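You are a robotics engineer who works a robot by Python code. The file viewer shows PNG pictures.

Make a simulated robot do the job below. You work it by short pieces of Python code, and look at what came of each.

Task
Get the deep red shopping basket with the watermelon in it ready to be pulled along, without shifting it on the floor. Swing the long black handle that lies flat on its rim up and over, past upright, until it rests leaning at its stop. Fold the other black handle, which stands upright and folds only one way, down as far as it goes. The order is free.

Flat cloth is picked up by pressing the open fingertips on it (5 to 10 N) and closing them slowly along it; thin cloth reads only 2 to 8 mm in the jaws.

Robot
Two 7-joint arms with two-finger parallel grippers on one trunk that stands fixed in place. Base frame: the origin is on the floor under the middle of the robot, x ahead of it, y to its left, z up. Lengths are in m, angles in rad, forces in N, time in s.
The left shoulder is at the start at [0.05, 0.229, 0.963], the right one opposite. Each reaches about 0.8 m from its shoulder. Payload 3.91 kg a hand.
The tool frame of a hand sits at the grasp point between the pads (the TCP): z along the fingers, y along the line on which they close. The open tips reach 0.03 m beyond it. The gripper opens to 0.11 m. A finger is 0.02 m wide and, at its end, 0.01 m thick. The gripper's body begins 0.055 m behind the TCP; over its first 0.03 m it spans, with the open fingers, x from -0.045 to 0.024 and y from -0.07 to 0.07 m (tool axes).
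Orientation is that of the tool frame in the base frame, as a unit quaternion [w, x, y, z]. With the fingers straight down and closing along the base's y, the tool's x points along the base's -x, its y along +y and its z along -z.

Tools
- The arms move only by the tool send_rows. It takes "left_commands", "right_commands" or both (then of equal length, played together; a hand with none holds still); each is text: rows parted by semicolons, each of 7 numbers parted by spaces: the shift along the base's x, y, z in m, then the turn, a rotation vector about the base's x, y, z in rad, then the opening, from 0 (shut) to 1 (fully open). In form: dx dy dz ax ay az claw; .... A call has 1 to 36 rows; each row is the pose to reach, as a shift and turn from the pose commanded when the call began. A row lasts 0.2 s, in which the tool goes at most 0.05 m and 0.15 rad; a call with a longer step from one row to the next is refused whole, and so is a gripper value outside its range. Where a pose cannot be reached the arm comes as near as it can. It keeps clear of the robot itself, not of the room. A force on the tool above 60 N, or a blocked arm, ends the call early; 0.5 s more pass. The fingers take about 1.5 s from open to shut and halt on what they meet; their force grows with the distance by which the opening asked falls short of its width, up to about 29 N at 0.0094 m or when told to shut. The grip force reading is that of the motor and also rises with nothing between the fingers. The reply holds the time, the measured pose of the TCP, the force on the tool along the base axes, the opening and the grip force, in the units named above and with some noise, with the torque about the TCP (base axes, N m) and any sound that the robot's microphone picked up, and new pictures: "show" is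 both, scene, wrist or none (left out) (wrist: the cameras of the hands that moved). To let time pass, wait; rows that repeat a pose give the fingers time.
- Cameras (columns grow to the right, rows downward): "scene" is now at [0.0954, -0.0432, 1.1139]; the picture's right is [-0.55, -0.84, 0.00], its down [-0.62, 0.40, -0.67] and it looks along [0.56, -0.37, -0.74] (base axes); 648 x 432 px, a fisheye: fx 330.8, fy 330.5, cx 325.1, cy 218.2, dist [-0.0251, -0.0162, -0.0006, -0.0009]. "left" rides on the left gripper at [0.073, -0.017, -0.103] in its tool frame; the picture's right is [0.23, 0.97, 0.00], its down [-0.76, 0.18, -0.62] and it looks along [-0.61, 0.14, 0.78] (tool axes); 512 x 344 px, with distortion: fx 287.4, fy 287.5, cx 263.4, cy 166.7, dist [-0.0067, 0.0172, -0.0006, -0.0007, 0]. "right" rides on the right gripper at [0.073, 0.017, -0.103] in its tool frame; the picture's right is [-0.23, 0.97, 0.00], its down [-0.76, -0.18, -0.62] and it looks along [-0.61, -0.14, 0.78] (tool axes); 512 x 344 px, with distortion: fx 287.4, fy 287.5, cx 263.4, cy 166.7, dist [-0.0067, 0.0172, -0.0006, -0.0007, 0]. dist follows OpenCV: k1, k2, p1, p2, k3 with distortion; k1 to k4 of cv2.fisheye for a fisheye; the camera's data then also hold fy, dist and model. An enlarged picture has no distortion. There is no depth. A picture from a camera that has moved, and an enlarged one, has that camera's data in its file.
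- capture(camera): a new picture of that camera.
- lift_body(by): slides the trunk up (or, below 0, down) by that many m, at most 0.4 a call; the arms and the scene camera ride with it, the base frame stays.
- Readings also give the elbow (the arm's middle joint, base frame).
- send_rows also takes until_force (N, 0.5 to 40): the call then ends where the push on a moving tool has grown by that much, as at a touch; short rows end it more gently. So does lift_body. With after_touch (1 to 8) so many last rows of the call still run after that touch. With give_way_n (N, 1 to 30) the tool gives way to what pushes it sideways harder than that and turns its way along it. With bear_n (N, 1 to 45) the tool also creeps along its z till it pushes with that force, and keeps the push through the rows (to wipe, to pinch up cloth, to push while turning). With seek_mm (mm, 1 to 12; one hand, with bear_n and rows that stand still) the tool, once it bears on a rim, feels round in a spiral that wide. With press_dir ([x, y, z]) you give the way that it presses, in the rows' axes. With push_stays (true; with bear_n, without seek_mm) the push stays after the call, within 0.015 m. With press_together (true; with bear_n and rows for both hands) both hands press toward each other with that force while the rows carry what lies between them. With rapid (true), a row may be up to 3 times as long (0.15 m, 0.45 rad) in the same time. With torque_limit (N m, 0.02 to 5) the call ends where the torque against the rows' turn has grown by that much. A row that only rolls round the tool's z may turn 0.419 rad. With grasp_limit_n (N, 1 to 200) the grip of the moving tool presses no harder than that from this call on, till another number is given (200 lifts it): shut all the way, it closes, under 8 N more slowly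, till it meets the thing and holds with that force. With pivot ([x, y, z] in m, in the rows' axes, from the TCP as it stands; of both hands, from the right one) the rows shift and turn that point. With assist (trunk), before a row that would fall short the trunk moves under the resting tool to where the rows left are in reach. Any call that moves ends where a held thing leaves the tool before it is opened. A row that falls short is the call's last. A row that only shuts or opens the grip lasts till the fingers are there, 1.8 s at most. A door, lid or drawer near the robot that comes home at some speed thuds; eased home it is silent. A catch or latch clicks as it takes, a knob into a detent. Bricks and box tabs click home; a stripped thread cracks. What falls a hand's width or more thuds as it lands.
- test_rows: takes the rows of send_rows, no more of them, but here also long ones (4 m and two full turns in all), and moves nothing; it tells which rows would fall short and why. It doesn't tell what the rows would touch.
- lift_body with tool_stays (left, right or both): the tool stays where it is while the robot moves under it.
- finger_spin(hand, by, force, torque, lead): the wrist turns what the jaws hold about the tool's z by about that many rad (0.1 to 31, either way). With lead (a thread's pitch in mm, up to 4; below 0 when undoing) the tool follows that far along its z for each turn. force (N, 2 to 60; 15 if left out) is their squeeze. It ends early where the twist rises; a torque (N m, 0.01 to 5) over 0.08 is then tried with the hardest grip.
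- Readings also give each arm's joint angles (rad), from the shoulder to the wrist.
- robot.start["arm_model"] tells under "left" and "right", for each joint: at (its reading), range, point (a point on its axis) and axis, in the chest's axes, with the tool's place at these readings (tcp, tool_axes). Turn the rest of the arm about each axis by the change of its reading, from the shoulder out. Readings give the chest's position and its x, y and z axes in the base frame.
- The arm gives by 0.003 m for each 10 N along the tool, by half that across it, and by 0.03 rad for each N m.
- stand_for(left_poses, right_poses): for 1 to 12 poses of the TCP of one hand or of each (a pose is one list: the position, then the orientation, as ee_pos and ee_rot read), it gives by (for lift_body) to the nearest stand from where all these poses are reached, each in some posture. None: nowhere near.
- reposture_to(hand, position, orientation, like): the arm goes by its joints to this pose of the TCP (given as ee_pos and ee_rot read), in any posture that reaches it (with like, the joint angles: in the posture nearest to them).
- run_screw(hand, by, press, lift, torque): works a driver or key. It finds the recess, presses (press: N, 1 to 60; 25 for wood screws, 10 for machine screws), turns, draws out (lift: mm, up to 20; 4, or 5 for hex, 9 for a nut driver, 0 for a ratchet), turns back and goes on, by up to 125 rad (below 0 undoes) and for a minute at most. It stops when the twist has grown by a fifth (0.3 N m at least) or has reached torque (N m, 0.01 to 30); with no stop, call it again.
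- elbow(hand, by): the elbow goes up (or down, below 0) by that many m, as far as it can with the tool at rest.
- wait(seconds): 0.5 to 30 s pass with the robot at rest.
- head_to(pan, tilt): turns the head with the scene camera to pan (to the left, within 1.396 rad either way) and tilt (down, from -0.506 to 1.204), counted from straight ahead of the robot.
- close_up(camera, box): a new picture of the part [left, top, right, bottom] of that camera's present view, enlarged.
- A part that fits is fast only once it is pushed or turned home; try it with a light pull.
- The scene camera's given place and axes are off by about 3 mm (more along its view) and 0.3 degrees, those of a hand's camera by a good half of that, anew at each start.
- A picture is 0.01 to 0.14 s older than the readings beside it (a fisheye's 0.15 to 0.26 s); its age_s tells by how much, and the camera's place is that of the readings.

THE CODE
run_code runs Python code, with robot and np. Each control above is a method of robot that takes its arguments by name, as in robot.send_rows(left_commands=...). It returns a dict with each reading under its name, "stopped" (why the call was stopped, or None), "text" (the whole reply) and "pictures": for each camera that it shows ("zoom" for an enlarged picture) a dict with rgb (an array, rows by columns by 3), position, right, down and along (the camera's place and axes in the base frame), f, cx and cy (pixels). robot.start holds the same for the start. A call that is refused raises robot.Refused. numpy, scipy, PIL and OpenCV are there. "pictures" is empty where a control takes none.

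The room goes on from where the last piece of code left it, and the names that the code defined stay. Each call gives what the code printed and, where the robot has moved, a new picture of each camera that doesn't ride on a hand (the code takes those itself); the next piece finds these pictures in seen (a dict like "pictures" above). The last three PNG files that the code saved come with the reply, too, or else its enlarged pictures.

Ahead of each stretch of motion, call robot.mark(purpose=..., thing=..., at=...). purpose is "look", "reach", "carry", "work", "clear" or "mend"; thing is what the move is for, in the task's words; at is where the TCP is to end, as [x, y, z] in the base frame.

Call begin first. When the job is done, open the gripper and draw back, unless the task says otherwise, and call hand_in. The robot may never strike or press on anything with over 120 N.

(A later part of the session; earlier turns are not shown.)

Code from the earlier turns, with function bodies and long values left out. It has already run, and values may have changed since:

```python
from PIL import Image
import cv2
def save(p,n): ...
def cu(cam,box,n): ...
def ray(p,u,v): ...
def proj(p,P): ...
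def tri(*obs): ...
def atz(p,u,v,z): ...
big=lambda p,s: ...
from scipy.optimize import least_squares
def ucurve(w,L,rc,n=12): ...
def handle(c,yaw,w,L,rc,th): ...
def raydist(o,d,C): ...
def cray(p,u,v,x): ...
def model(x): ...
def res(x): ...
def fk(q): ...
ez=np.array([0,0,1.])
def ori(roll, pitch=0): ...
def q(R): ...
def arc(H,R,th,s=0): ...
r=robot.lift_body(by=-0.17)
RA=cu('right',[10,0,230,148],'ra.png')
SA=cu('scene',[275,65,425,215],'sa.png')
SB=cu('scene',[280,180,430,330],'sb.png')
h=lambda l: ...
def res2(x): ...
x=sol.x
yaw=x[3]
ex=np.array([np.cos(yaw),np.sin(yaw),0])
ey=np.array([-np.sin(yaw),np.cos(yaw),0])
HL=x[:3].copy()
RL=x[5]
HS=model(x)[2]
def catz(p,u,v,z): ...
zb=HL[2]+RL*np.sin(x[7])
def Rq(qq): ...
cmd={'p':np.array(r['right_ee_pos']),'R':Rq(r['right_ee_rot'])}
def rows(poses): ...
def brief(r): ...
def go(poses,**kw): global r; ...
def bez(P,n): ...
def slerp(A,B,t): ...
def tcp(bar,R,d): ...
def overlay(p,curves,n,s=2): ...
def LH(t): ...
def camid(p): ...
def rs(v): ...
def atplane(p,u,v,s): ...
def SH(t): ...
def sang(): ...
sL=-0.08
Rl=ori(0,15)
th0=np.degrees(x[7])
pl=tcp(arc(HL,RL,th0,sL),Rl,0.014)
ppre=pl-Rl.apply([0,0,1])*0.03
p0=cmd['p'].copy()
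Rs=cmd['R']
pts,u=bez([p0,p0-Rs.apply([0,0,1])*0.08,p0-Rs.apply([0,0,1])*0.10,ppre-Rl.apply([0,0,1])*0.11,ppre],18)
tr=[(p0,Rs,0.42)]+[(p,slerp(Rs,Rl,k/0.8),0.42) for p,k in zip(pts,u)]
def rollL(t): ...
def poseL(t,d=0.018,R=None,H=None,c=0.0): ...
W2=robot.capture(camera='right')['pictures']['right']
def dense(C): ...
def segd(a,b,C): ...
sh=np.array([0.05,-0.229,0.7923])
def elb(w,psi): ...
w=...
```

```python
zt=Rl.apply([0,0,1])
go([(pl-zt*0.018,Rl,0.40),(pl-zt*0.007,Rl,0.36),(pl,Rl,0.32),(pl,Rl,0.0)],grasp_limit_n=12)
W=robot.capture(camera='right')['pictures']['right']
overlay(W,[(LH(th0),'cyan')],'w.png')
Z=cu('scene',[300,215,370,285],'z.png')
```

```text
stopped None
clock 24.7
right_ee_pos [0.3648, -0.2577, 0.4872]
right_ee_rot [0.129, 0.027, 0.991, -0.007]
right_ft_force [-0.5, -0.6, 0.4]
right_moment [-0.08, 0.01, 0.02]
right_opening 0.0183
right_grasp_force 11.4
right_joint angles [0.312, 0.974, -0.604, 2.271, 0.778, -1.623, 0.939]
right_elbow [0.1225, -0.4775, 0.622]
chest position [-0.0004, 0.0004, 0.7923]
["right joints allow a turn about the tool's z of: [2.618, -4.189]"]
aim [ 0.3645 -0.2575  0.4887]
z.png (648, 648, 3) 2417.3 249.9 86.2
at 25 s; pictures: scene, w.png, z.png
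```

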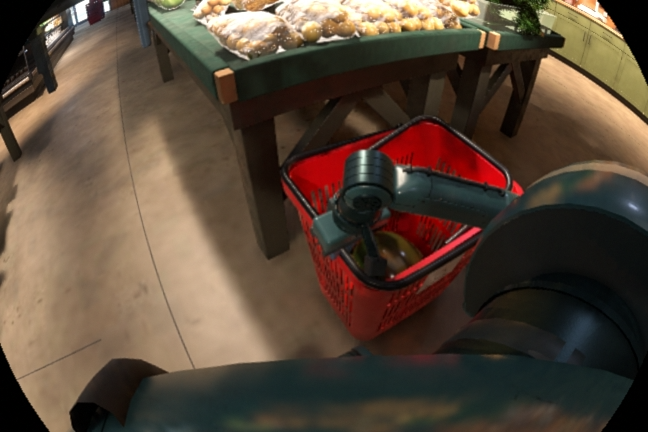

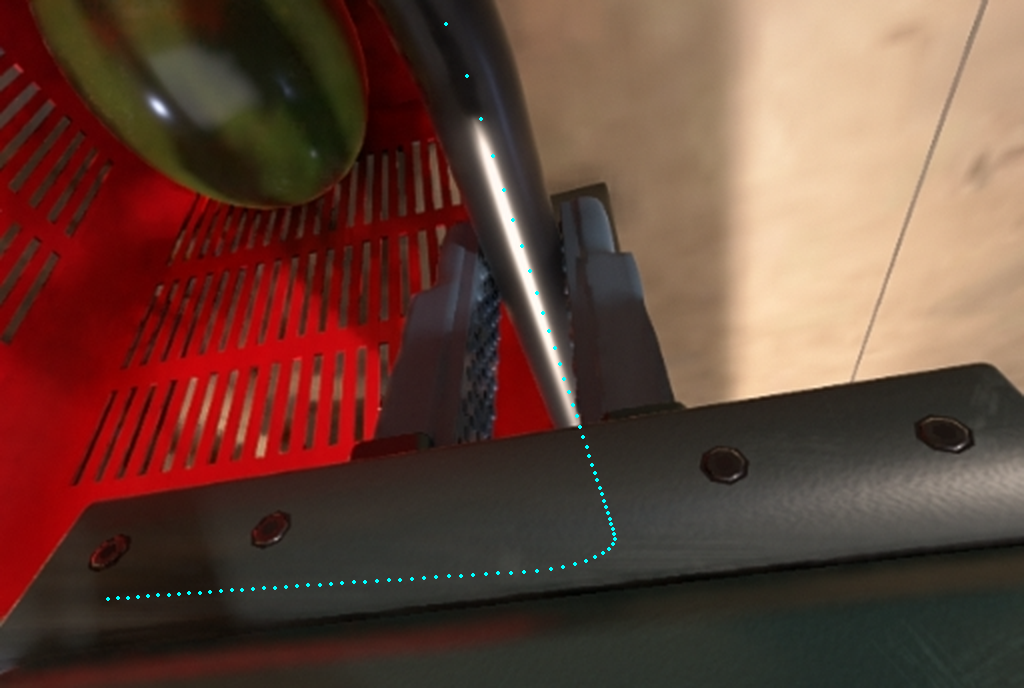

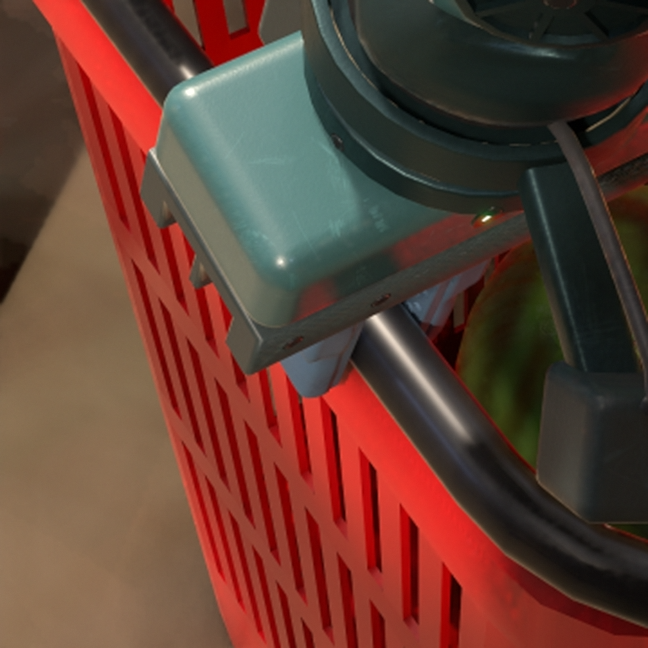

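```python
robot.mark(purpose='work',thing='long black handle',at=poseL(120)[0].round(4).tolist())
go([poseL(t,d=0.014) for t in (3.5,5,7,9.5,12.5,15.5,18.5,21.5,24.5,27,29)])
def lang(d=0.014):
    v=np.array(r['right_ee_pos'])+Rq(r['right_ee_rot']).apply([0,0,0.03-d])-HL;return np.degrees(np.arctan2(v[2],v@ey)),np.hypot(v@ey,v[2])
print(lang())
W=robot.capture(camera='right')['pictures']['right']
overlay(W,[(LH(lang()[0]),'cyan')],'w.png')
LB=cu('left',[0,30,190,170],'lb.png');overlay(LB,[(LH(lang()[0]),'cyan')],'lb.png')
```

```text
stopped None
clock 27.4
right_ee_pos [0.3618, -0.3068, 0.6486]
right_ee_rot [0.126, 0.027, 0.992, -0.009]
right_ft_force [-1.1, -11.2, -7.7]
right_moment [-0.08, 0.03, 0.03]
right_opening 0.018
right_grasp_force 9.9
right_joint angles [0.742, 1.237, -0.487, 2.332, 1.356, -1.81, 0.944]
right_elbow [0.1378, -0.5173, 0.7264]
chest position [-0.0002, -0.0001, 0.7928]
["right joints allow a turn about the tool's z of: [2.094, -3.84]"]
aim [ 0.3619 -0.3038  0.6522]
(np.float64(28.745163652931385), np.float64(0.3690535716879631))
lb.png (346, 512, 3) 709.9 652.4 337.2
at 27 s; pictures: scene, w.png, lb.png
```

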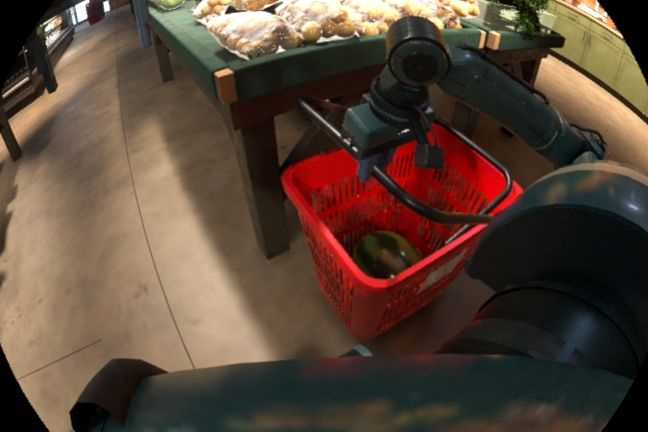

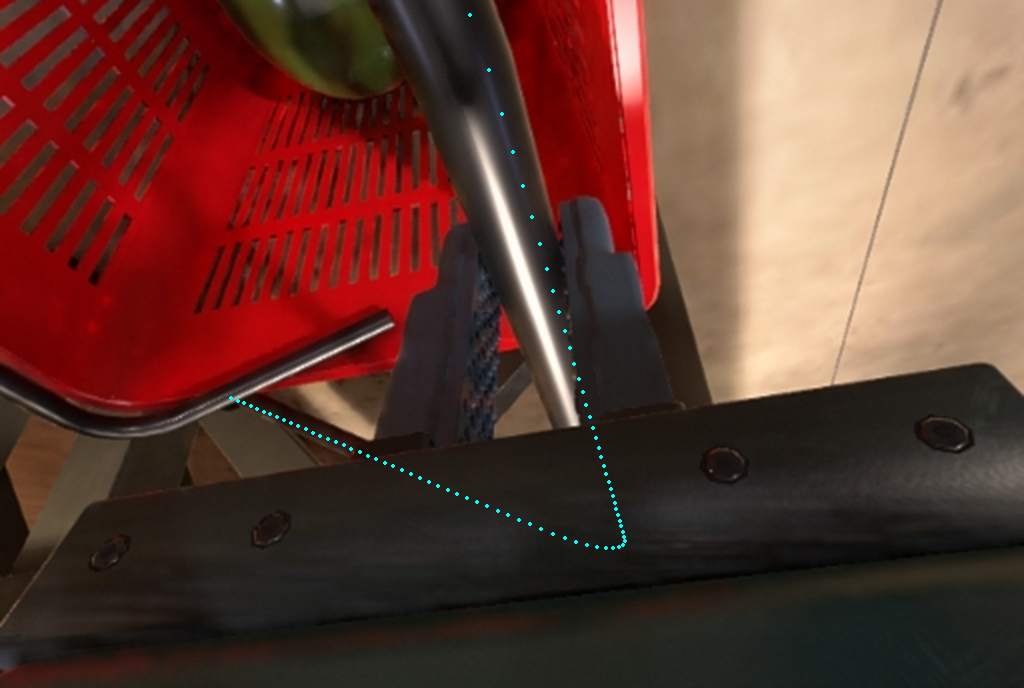

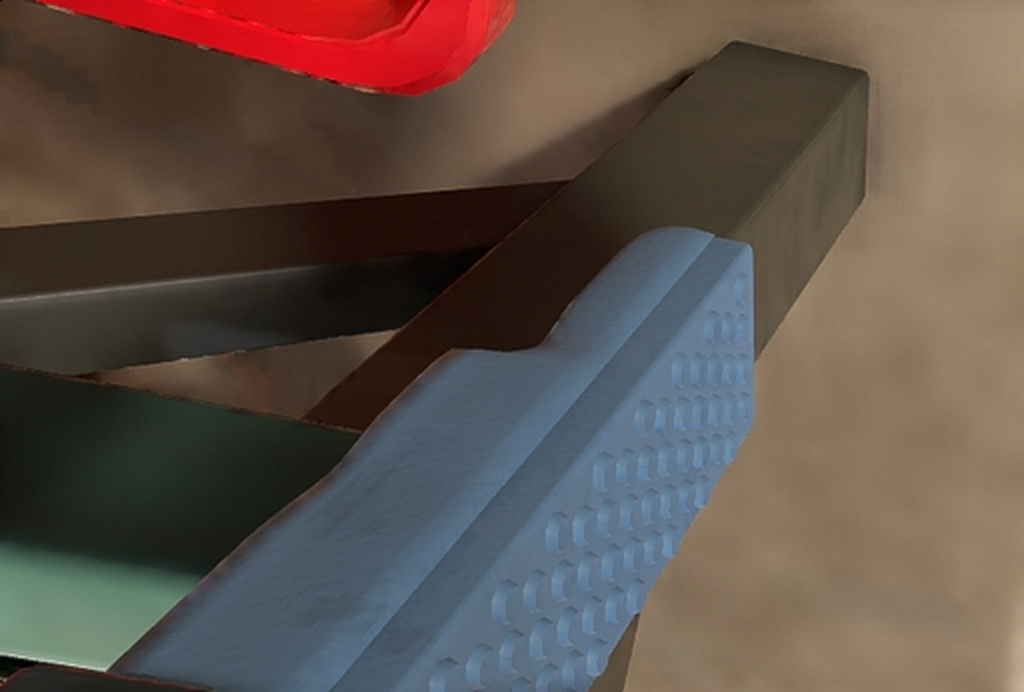

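```python
SA3=cu('scene',[275,65,425,215],'sa3.png')
SB3=cu('scene',[280,180,430,330],'sb3.png')
WH=cu('right',[90,160,190,230],'wh.png');big(WH,2).save('wh.png')
def shift(A,B,box):
    l,t,rr,b=box;g=lambda p:cv2.cvtColor(p['rgb'],cv2.COLOR_RGB2GRAY).astype(np.float32)
    m=cv2.matchTemplate(g(B)[max(0,t-25):b+25,max(0,l-25):rr+25],g(A)[t:b,l:rr],cv2.TM_CCOEFF_NORMED);_,s,_,loc=cv2.minMaxLoc(m)
    return loc[0]-min(25,l),loc[1]-min(25,t),round(s,2)
print(shift(SA,SA3,(190,490,330,600)),shift(SA,SA3,(450,400,580,560)),shift(SB,SB3,(170,400,330,600)),shift(SB,SB3,(400,490,600,620)))
```

```text
sa3.png (648, 648, 3) 1261.2 213.7 660.3
sb3.png (648, 648, 3) 1328.2 190.3 160.1
wh.png (346, 512, 3) 1419.0 864.8 32.9
(0, 2, 0.86) (0, 1, 0.48) (0, 1, 0.97) (0, 1, 0.97)
at 27 s; pictures: sa3.png, sb3.png, wh.png
```

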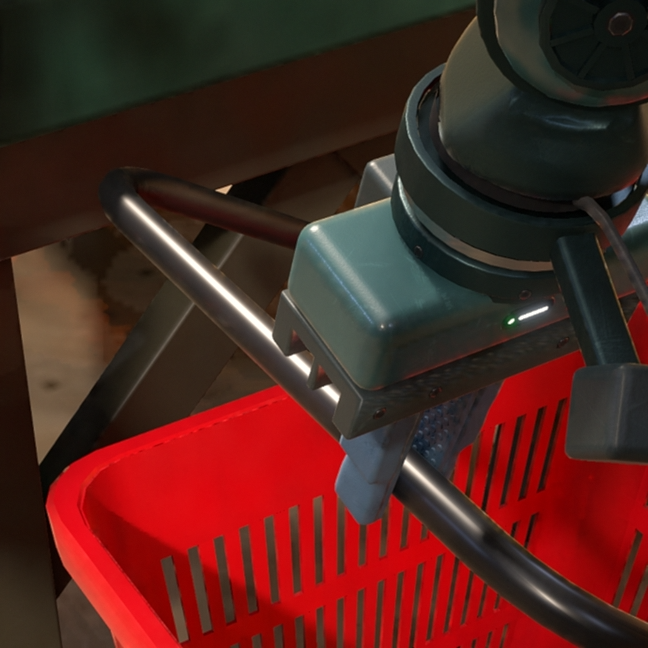

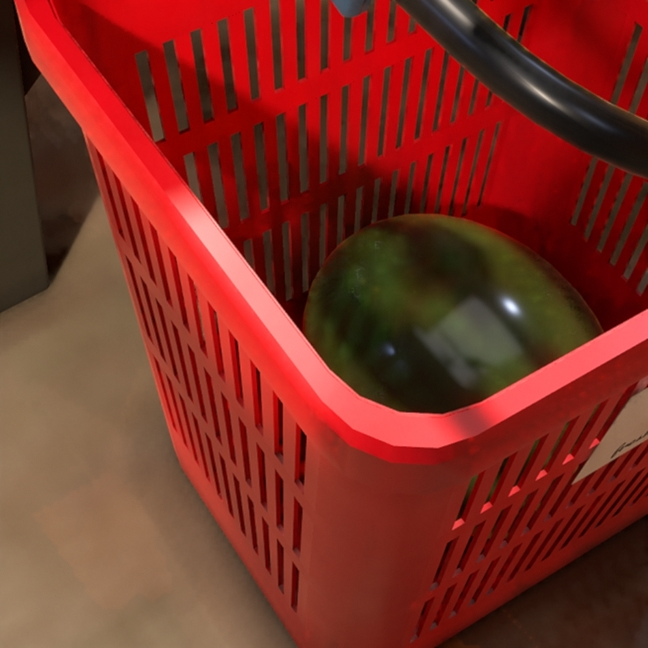

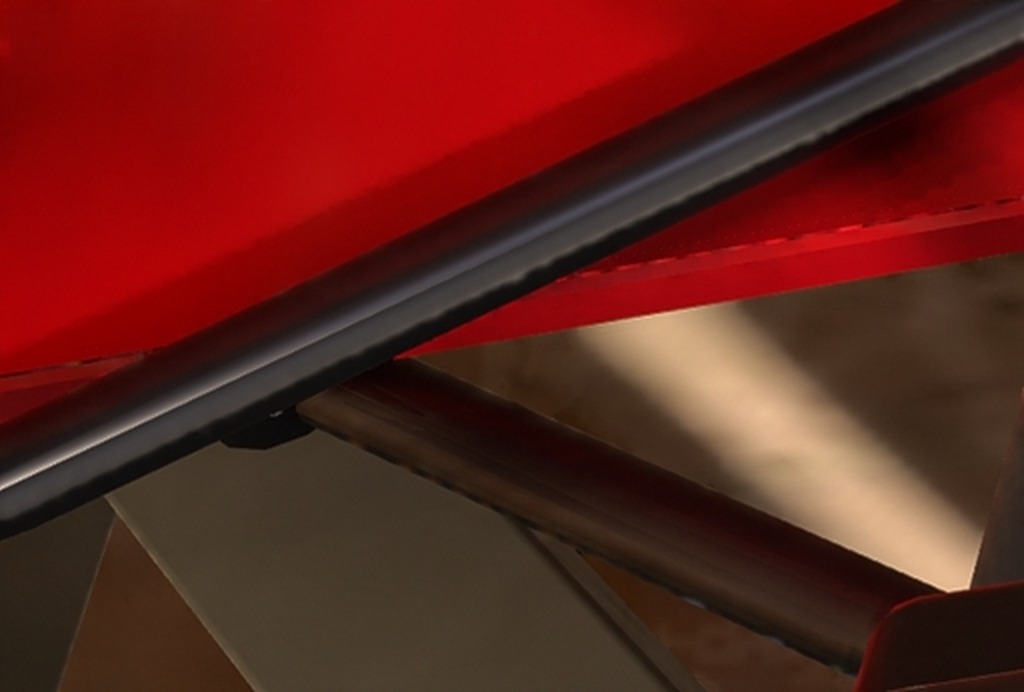

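```python
W3=W
ob=[(WH,h([(350,388),(600,500),(850,615)]),0.0007),(SA3,[(285,233),(200,201),(120,188),(140,228),(200,286),(265,349),(420,484),(500,561),(600,634)],0.0012),(SB3,[(440,10),(500,65),(570,116),(640,143)],0.0012),(W3,h([(468,100),(502,200),(563,422)]),0.0005)]
def rs(v):
    C=handle(HL+ey*v[0]+ez*v[1]+ex*v[3],yaw,x[4],RL,x[6],v[2]);rr=[]
    for p,pts,sg in ob:
        for u,w in pts: rr.append(raydist(*cray(p,u,w,x),C)/sg)
    return rr+[v[3]/0.001]
s=least_squares(rs,[0,0,np.radians(29),0]);print(s.x,np.degrees(s.x[2]),np.round(s.fun,1),np.sqrt(np.diag(np.linalg.inv(s.jac.T@s.jac))))
b=arc(HL+ey*s.x[0]+ez*s.x[1],RL,np.degrees(s.x[2]),sL);print(b,Rq(r['right_ee_rot']).inv().apply(b-r['right_ee_pos']),np.hypot((b-HL)@ey,(b-HL)[2]))
overlay(WH,[(LH(29),'cyan')],'wh.png');overlay(SA3,[(LH(29),'cyan')],'sa3.png');overlay(RA,[(LH(th0),'cyan')],'ra.png')
```

```text
[-0.00394694 -0.00692085  0.51711118  0.00119106] 29.628288115191886 [ 0.3  0.1 -0.8  1.2 -0.7 -2.1 -1.8 -1.9 -2.1  0.9  0.5 -0.9 -0.1 -0.1
 -0.6  1.5 -2.1 -2.3  6.5  1.2] [0.00067347 0.0005653  0.0023012  0.00091395]
[ 0.36572256 -0.31000421  0.63338017] [-0.00014739 -0.00281209  0.01579137] 0.3667237521604856
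at 27 s; pictures: wh.png, sa3.png, ra.png
```

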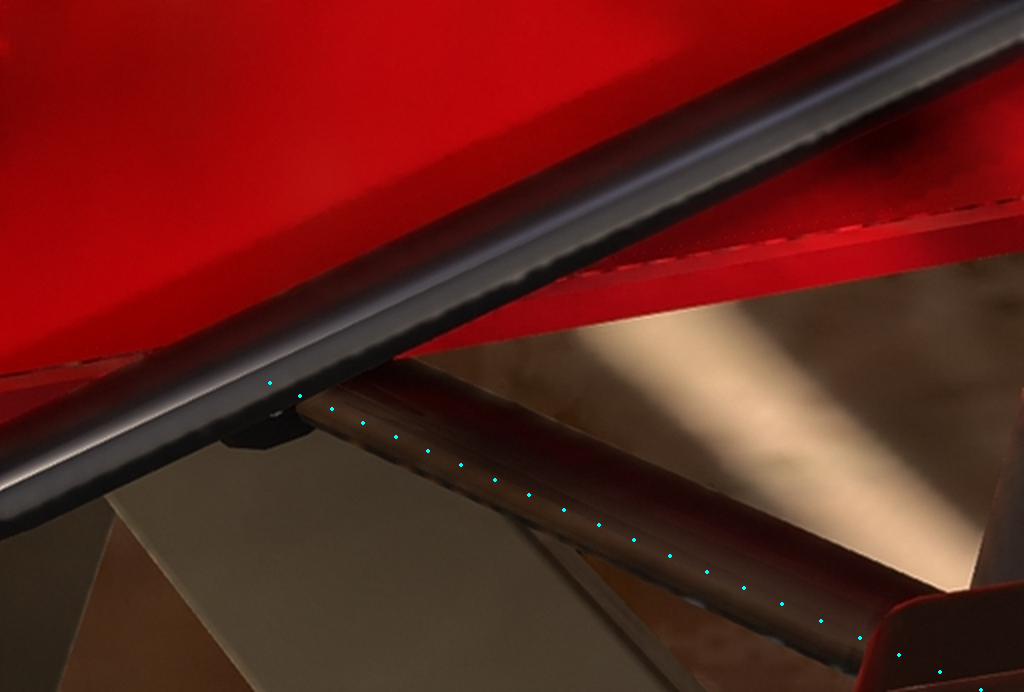

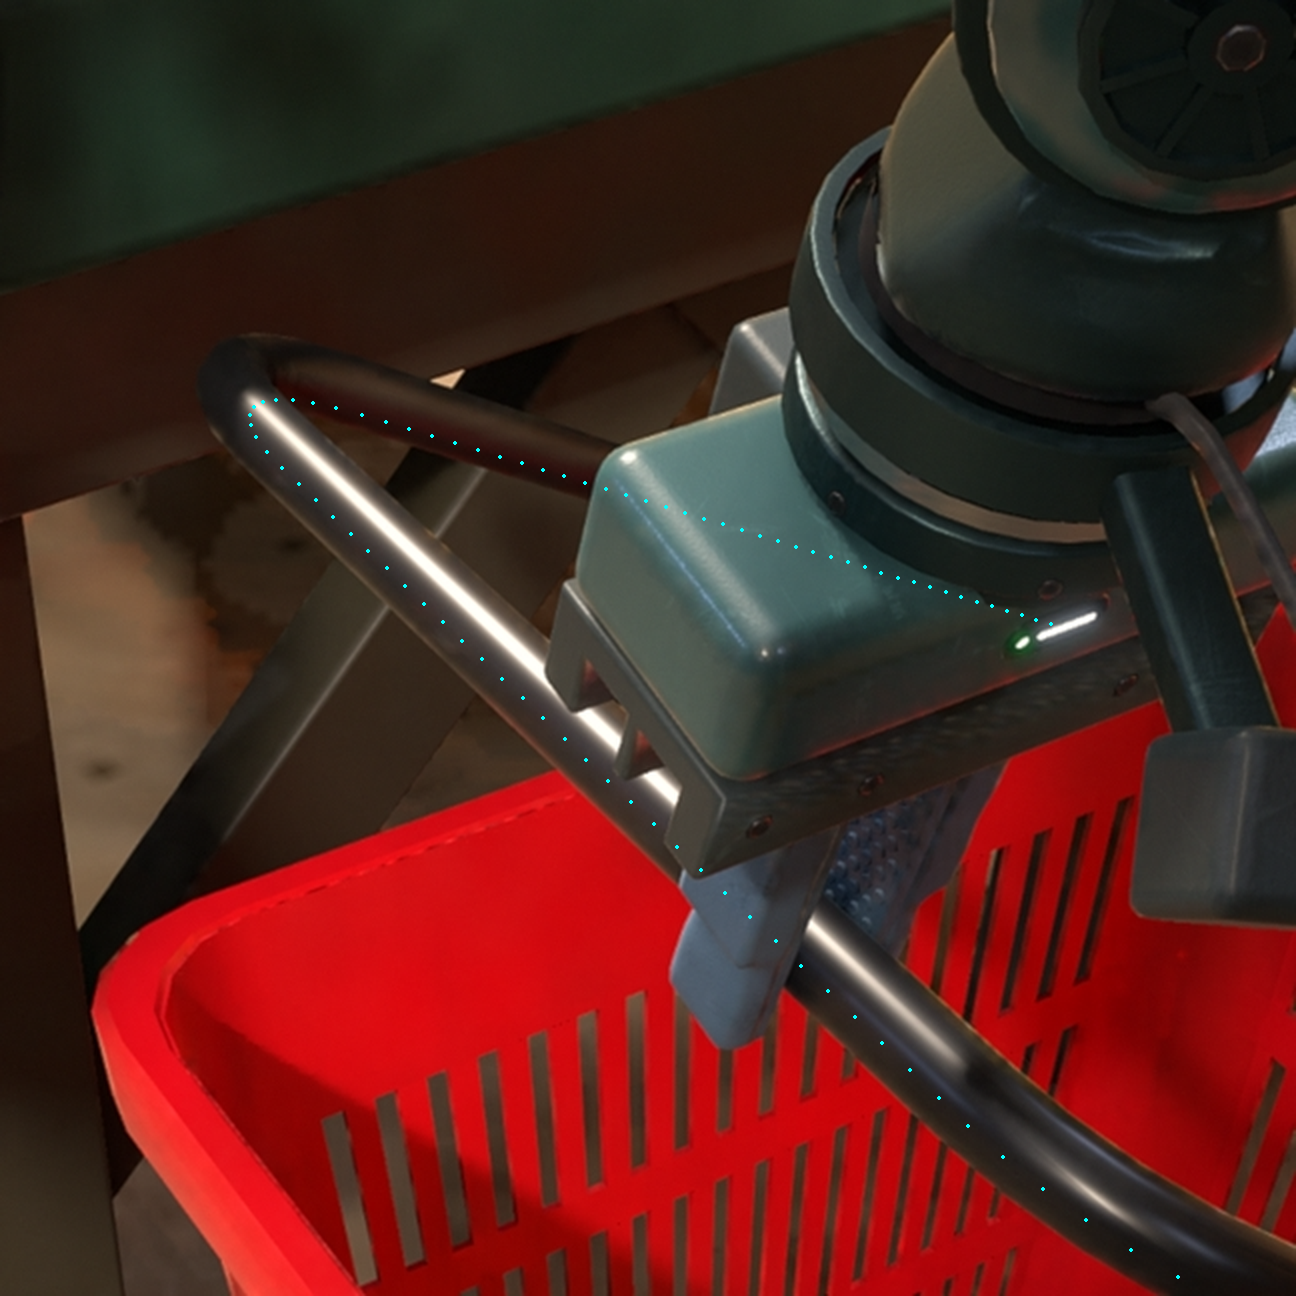

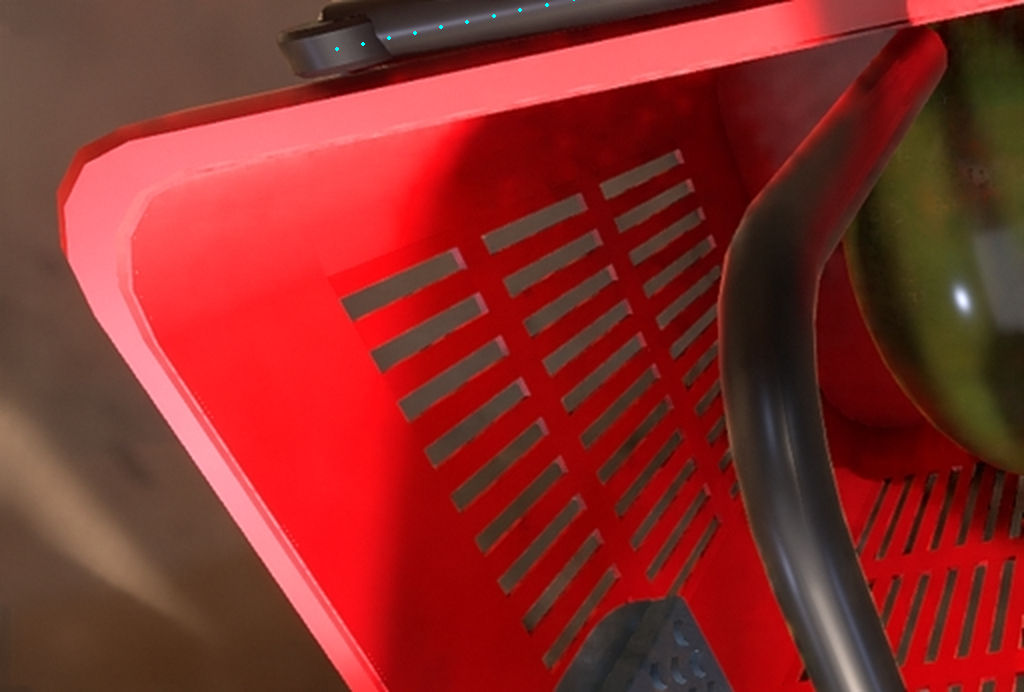

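```python
ob[-1]=(W3,h([(470,100),(505,200)]),0.0005)
s=least_squares(rs,[0,0,np.radians(29),0]);print(s.x,np.degrees(s.x[2]),np.round(s.fun,1))
b=arc(HL+ey*s.x[0]+ez*s.x[1],RL,np.degrees(s.x[2]),sL);print(b,Rq(r['right_ee_rot']).inv().apply(b-r['right_ee_pos']),np.hypot((b-HL)@ey,(b-HL)[2]))
Rm=Rq(r['right_ee_rot']);pm=np.array(r['right_ee_pos'])
tips=[(pm+Rm.apply([a,c,0.03]),'yellow') for a in(-0.01,0.01) for c in (0.009,0.019)]
overlay(SA3,[(handle(HL+ey*s.x[0]+ez*s.x[1],yaw,x[4],RL,x[6],s.x[2]),'cyan')]+tips,'sa3.png')
print(((Rm*cmd['R'].inv()).as_rotvec()))
```

```text
[-0.00162732 -0.00558544  0.51841626  0.00059258] 29.703063868037578 [ 0.2  0.1 -0.7  1.3 -0.5 -0.6 -1.4 -1.5 -1.7  1.3  0.9 -0.6  0.3  0.3
 -0.3  1.7  0.7 -0.1  0.6]
[ 0.36583894 -0.30792915  0.6351392 ] [-0.00059379 -0.00075331  0.01406631] 0.36939461289665565
[-0.01053406  0.00941526  0.00014957]
at 27 s; pictures: sa3.png
```

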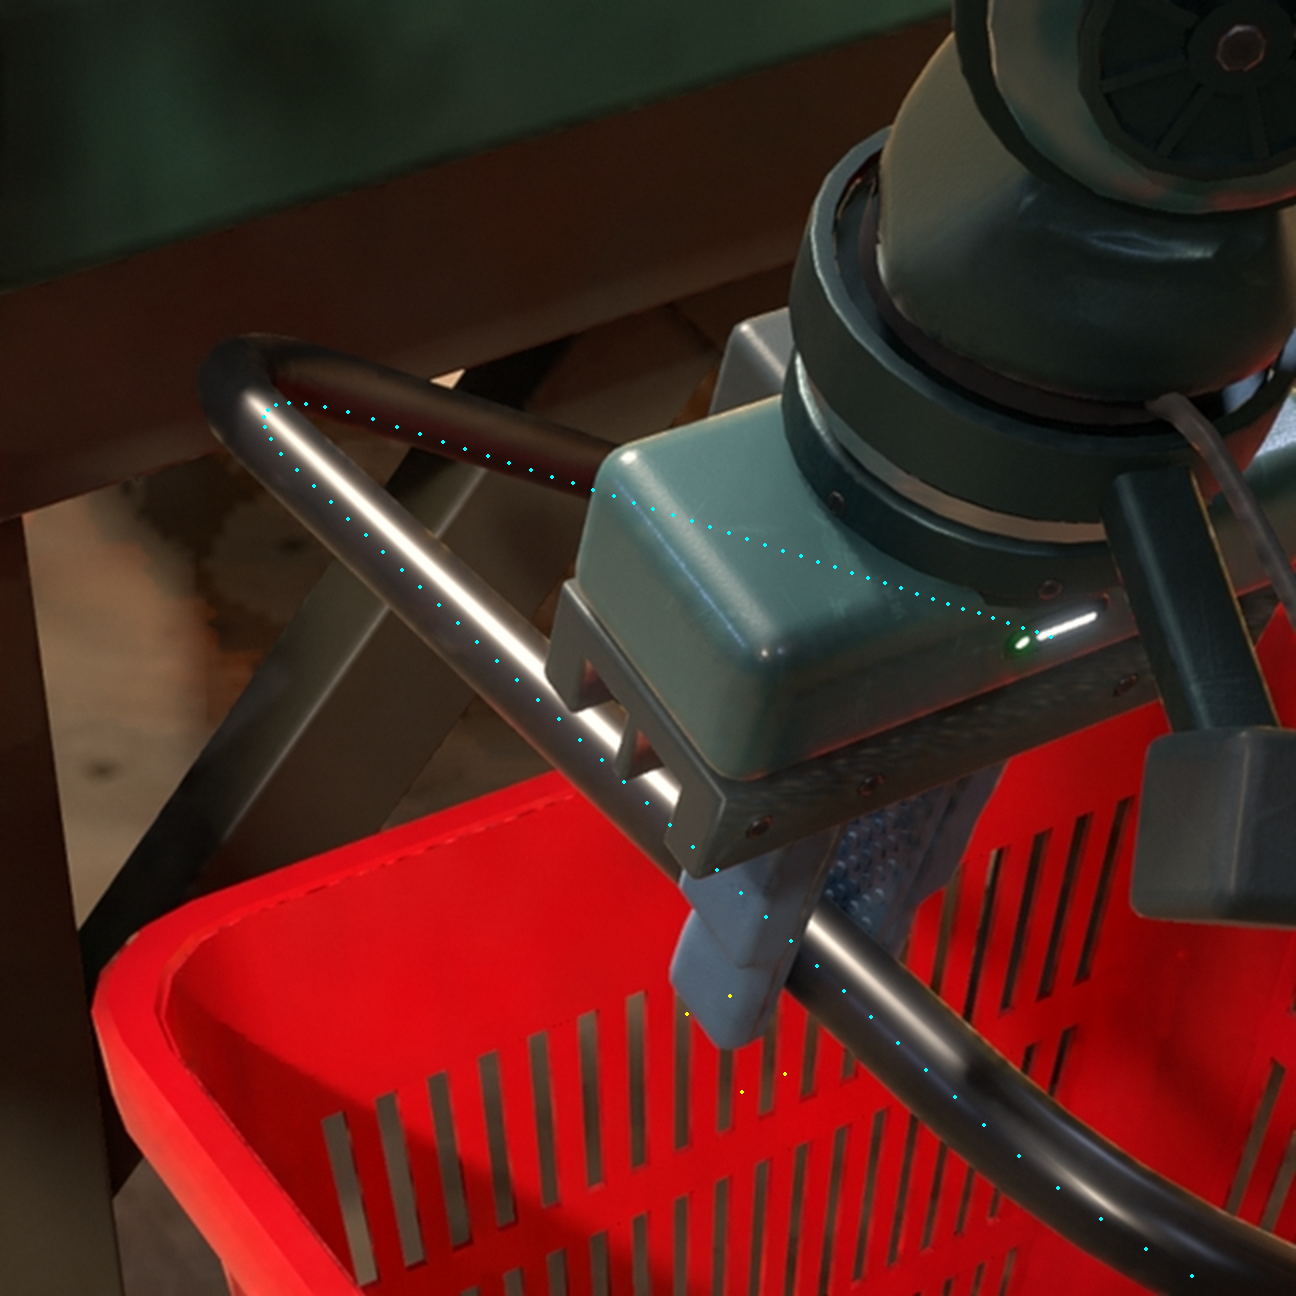

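```python
HL2=HL+ez*(-0.009);RL2=0.3738
pL=lambda t,d=0.016,c=0.0:poseL(t,d=d,R=RL2,H=HL2,c=c)
go([pL(t) for t in (31.5,33.5,35.5,37)],grasp_limit_n=9)
def lang(d=0.016):
    v=np.array(r['right_ee_pos'])+Rq(r['right_ee_rot']).apply([0,0,0.03-d])-HL2;return np.degrees(np.arctan2(v[2],v@ey)),np.hypot(v@ey,v[2])
def LH(t): return handle(HL2,yaw,x[4],RL2,x[6],np.radians(t))
print(lang())
W=robot.capture(camera='right')['pictures']['right']
overlay(W,[(LH(lang()[0]),'cyan')],'w.png')
Z=cu('scene',[270,30,380,140],'z.png')
```

```text
stopped None
clock 28.5
right_ee_pos [0.3618, -0.331, 0.6837]
right_ee_rot [0.125, 0.025, 0.992, -0.003]
right_ft_force [0.1, 6.9, -5.9]
right_moment [0.1, 0.12, -0.03]
right_opening 0.018
right_grasp_force 10.3
right_joint angles [0.784, 1.311, -0.41, 2.279, 1.478, -1.827, 0.866]
right_elbow [0.1223, -0.5264, 0.7423]
chest position [-0.0002, 0.0005, 0.7928]
["right joints allow a turn about the tool's z of: [2.094, -3.84]"]
aim [ 0.3609 -0.332   0.6851]
(np.float64(36.72349469802638), np.float64(0.37379251197590807))
z.png (648, 648, 3) 1559.6 324.5 1024.1
at 29 s; pictures: scene, w.png, z.png
```

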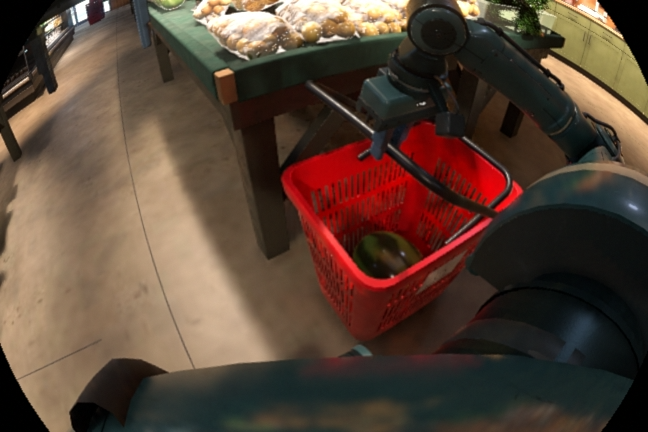

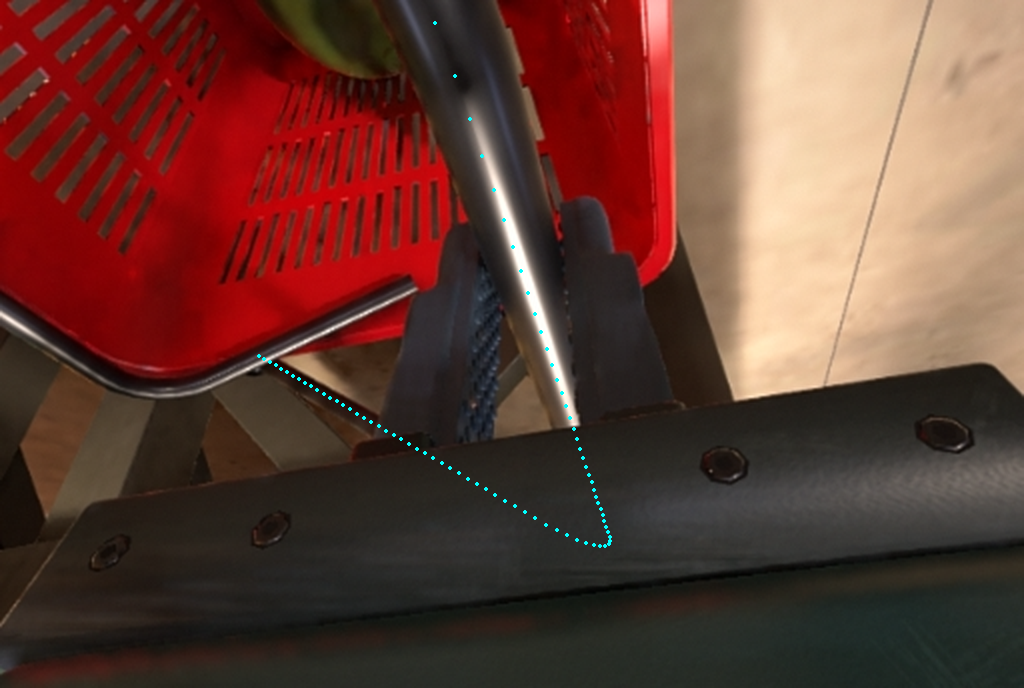

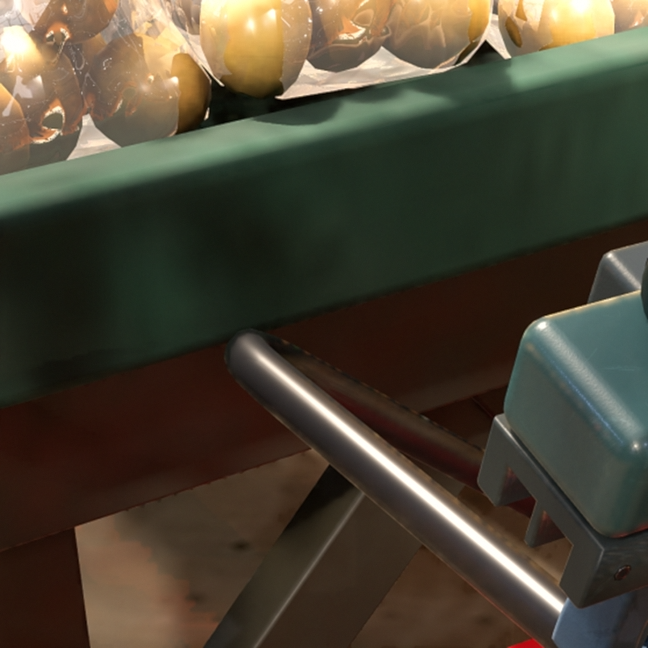

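```python
ZC=cu('scene',[290,62,335,107],'zc.png')
im=np.clip(255*(ZC['rgb']/255.)**0.5,0,255).astype(np.uint8);Image.fromarray(im).resize((1000,1000),Image.LANCZOS).save('zc.png')
SA4=cu('scene',[275,65,425,215],'sa4.png')
SB4=robot.close_up(camera='scene',box=[280,180,430,330])['pictures']['zoom']
print(shift(SA3,SA4,(190,490,330,600)),shift(SA3,SA4,(40,430,200,560)),shift(SB3,SB4,(170,400,330,600)),shift(SB3,SB4,(330,380,520,480)))
L4=robot.capture(camera='left')['pictures']['left'];overlay(L4,[(LH(36.7),'cyan')],'l4.png')
print(proj(L4,LH(36.7)[:14]).round(0))
w=robot.wait(seconds=0.5);brief(w)
```

```text
zc.png (648, 648, 3) 2417.3 424.8 1373.6
sa4.png (648, 648, 3) 1261.2 213.7 660.3
(0, 1, 0.91) (0, 1, 0.99) (0, 1, 0.99) (0, 0, 0.94)
[[ -179.   -26.]
 [  -78.    73.]
 [  -75.    76.]
 [  -72.    78.]
 [  -70.    79.]
 [  -69.    78.]
 [  -68.    77.]
 [  -68.    74.]
 [  -69.    70.]
 [  -70.    64.]
 [  -73.    58.]
 [  -76.    50.]
 [  -80.    41.]
 [ -925. -1226.]]
stopped None
clock 29.0
right_ee_pos [0.3618, -0.331, 0.6837]
right_ee_rot [0.125, 0.025, 0.992, -0.003]
right_ft_force [-1.3, 6.8, -6.3]
right_moment [0.07, 0.05, -0.07]
right_opening 0.0179
right_grasp_force 10.8
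right_joint angles [0.784, 1.311, -0.41, 2.279, 1.478, -1.827, 0.866]
right_elbow [0.1223, -0.5264, 0.7423]
chest position [-0.0002, 0.0004, 0.7928]
['right_mean force: [-0.64, 6.18, -5.86]']
at 29 s; pictures: scene, zc.png, sa4.png, l4.png
```

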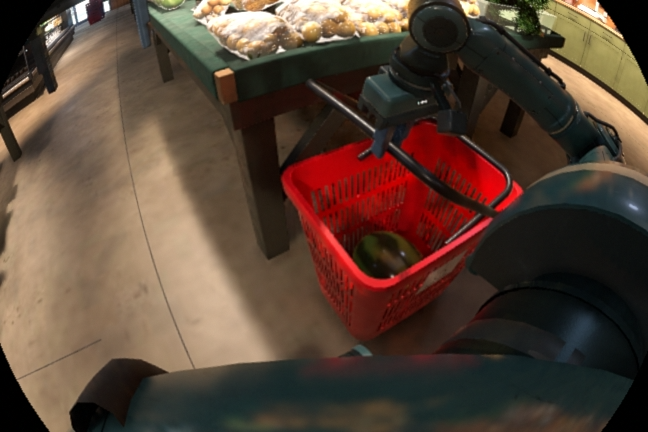

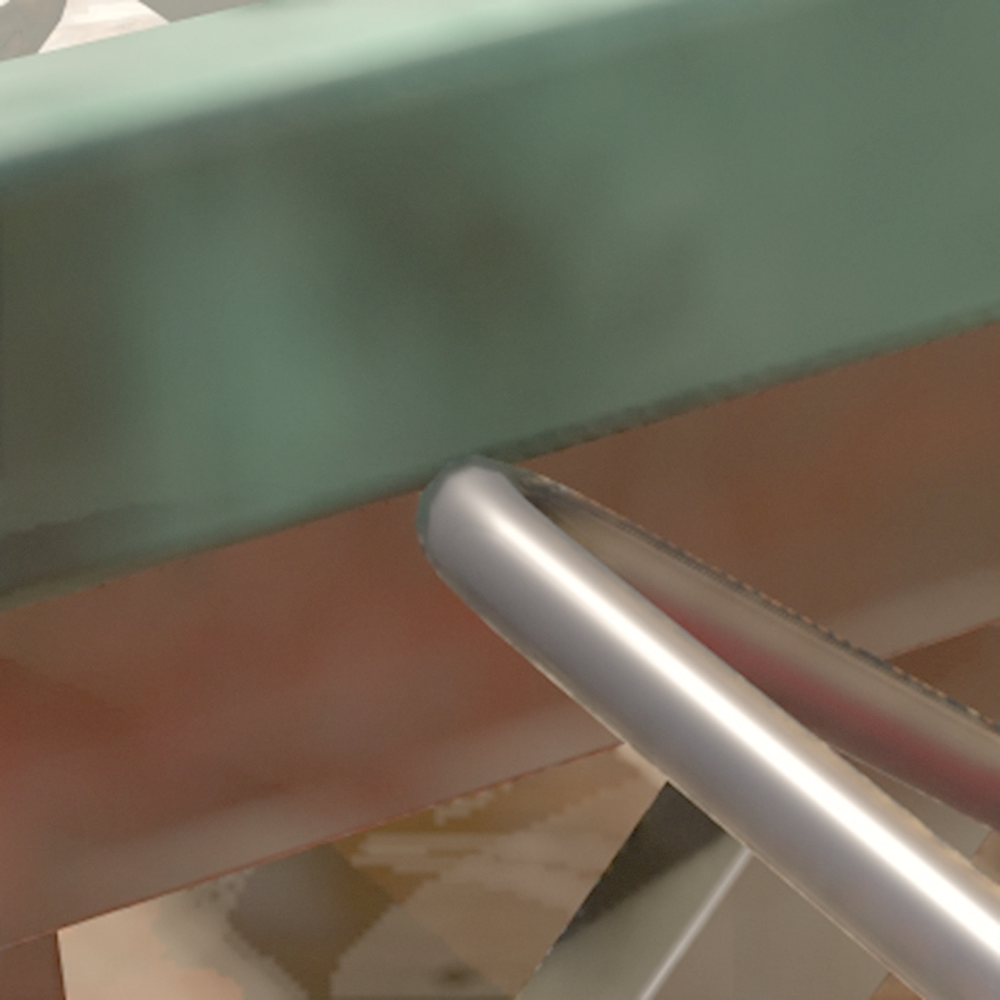

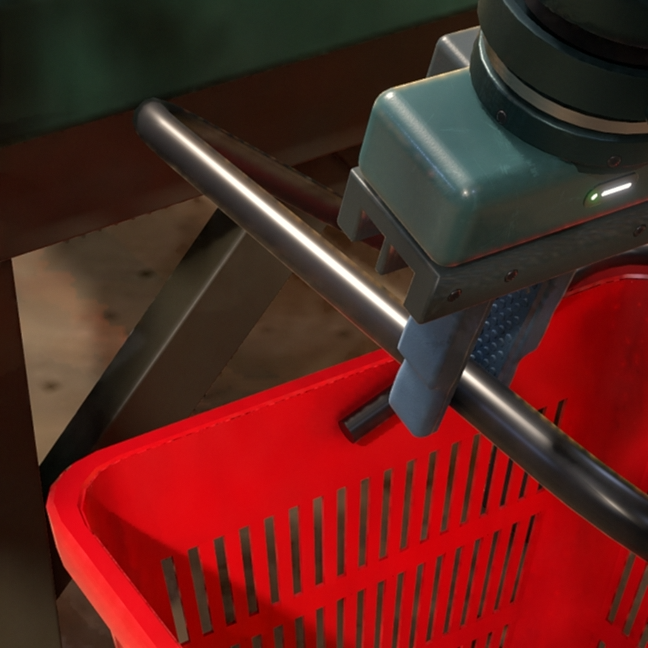

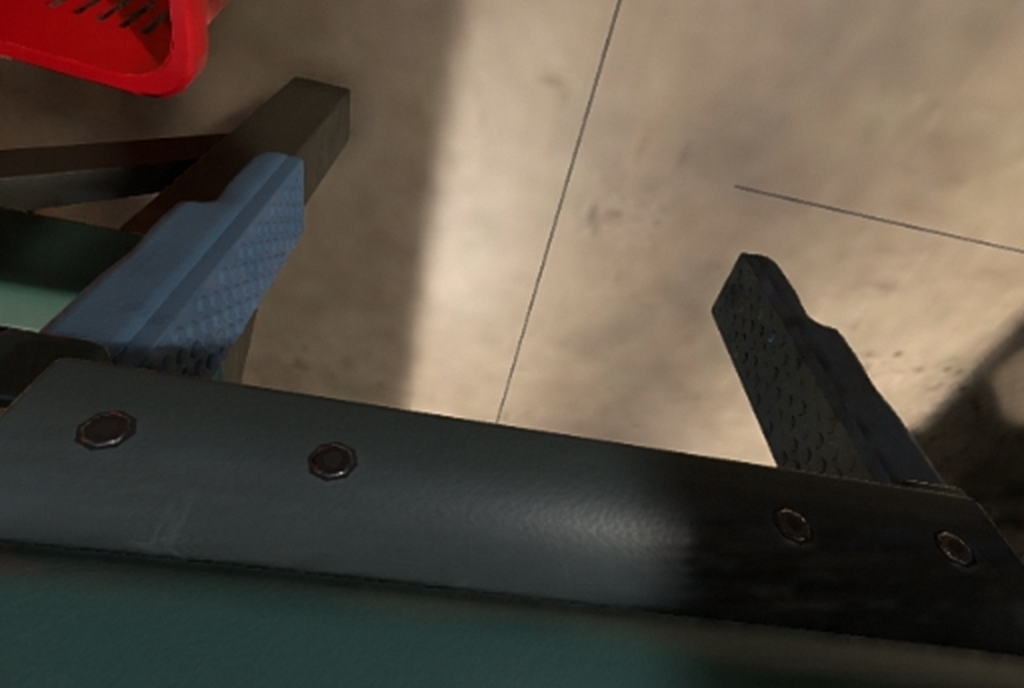

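```python
def pLo(t,off,d=0.016,c=0.0):
    p,R,c=pL(t,d,c);return (p-ex*off,R,c)
go([pLo(37,0.002),pLo(37,0.0045),pLo(37.2,0.007)],grasp_limit_n=16)
def ftr():
    f=np.array(r.get('right_mean force',r['right_ft_force']));t=np.radians(lang()[0])
    print('angle,radius',np.round(lang(),4),'s',round((np.array(r['right_ee_pos'])+Rq(r['right_ee_rot']).apply([0,0,0.014])-HL2)@ex,4),'F axial %.1f radial %.1f tangent %.1f'%(f@ex,f@(ey*np.cos(t)+ez*np.sin(t)),f@(-ey*np.sin(t)+ez*np.cos(t))))
def chk():
    global SA5,SB5
    SA5=robot.close_up(camera='scene',box=[275,65,425,215])['pictures']['zoom'];SB5=robot.close_up(camera='scene',box=[280,180,430,330])['pictures']['zoom']
    print('far rim',shift(SA4,SA5,(40,430,200,560)),'near rim',shift(SB4,SB5,(330,380,520,480)),'bottom',shift(SB4,SB5,(170,480,310,620)),'table leg',shift(SB4,SB5,(0,200,70,320)))
ftr();chk();save(SA5,'sa5.png')
W=robot.capture(camera='right')['pictures']['right']
overlay(W,[(LH(lang()[0]),'cyan')],'w.png')
```

```text
stopped None
clock 29.9
right_ee_pos [0.3588, -0.3318, 0.6865]
right_ee_rot [0.134, 0.025, 0.991, -0.001]
right_ft_force [12.8, 0.6, -1.6]
right_moment [0.13, -0.15, 0.01]
right_opening 0.0178
right_grasp_force 17.6
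right_joint angles [0.768, 1.34, -0.391, 2.292, 1.489, -1.799, 0.862]
right_elbow [0.1182, -0.5267, 0.7493]
chest position [-0.0001, -0.0002, 0.7938]
["right joints allow a turn about the tool's z of: [2.094, -3.84]"]
aim [ 0.3538 -0.3324  0.6861]
angle,radius [37.1571  0.3748] s -0.082 F axial 12.7 radial 0.1 tangent -2.1
far rim (0, 0, 0.99) near rim (2, 1, 0.99) bottom (0, 0, 0.99) table leg (0, -1, 1.0)
at 30 s; pictures: scene, sa5.png, w.png
```

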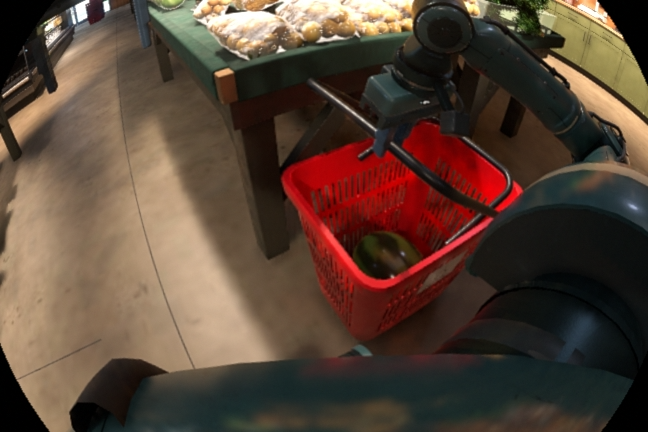

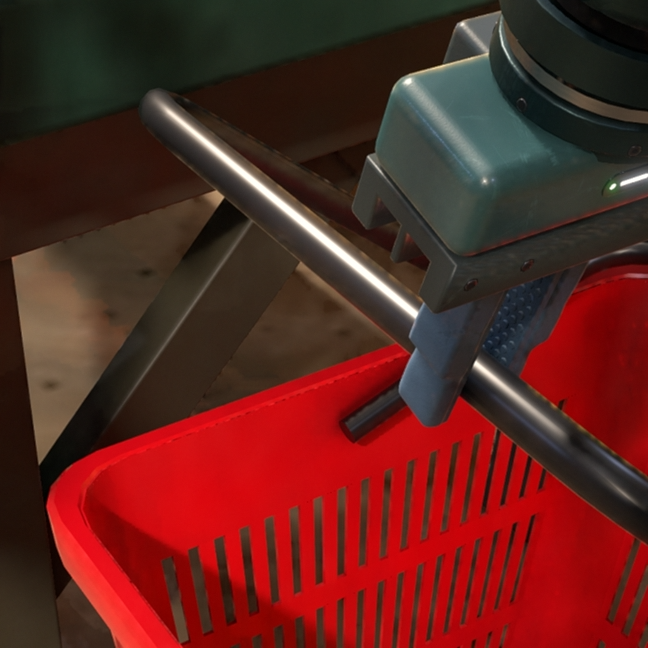

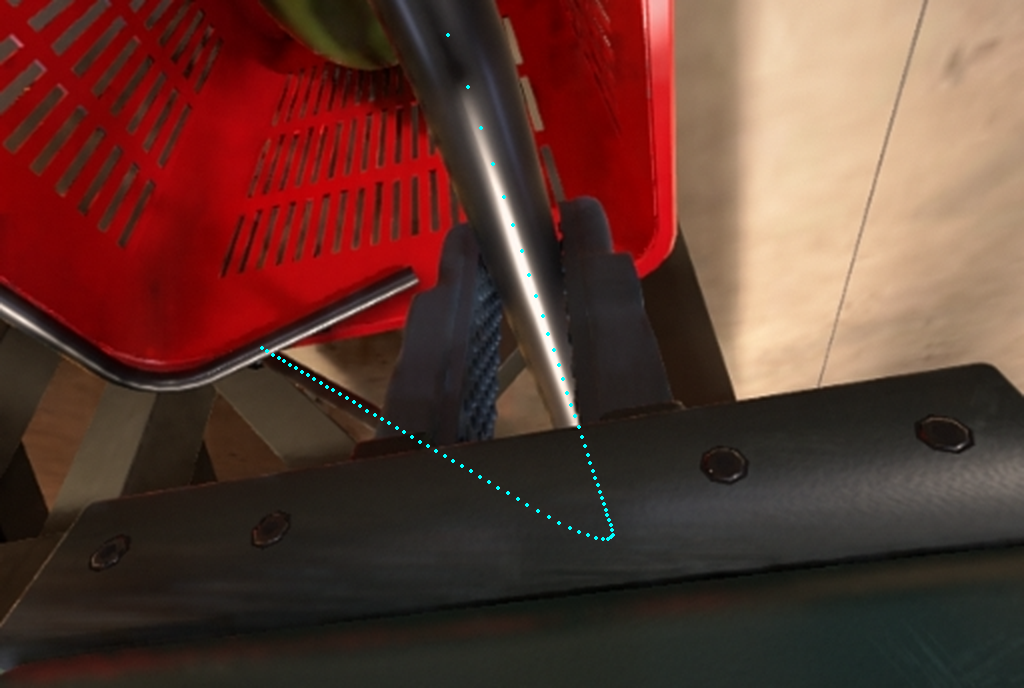

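```python
go([pLo(38,0.0095),pLo(39,0.0115),pLo(40.5,0.013),pLo(42,0.013),pLo(44,0.013),pLo(46,0.0125)],until_force=9)
ftr();chk();save(SA5,'sa5.png')
W=robot.capture(camera='right')['pictures']['right']
overlay(W,[(LH(lang()[0]),'cyan')],'w.png')
Z=cu('scene',[270,30,380,140],'z.png')
```

```text
stopped None
clock 32.6
right_ee_pos [0.3515, -0.3704, 0.7299]
right_ee_rot [0.136, 0.025, 0.99, -0.001]
right_ft_force [13.1, 2.0, 1.5]
right_moment [0.21, -0.21, 0.02]
right_opening 0.0179
right_grasp_force 16.9
right_joint angles [0.791, 1.482, -0.297, 2.208, 1.634, -1.799, 0.73]
right_elbow [0.0875, -0.5363, 0.7842]
chest position [-0.0001, -0.0001, 0.7938]
["right joints allow a turn about the tool's z of: [2.269, -3.665]"]
aim [ 0.3462 -0.3701  0.729 ]
angle,radius [46.0857  0.3745] s -0.087 F axial 13.0 radial 3.0 tangent -0.9
far rim (2, 0, 0.97) near rim (7, 9, 0.97) bottom (2, 3, 0.96) table leg (0, -1, 1.0)
z.png (648, 648, 3) 1559.6 324.5 1024.1
at 33 s; pictures: scene, sa5.png, w.png, z.png
```

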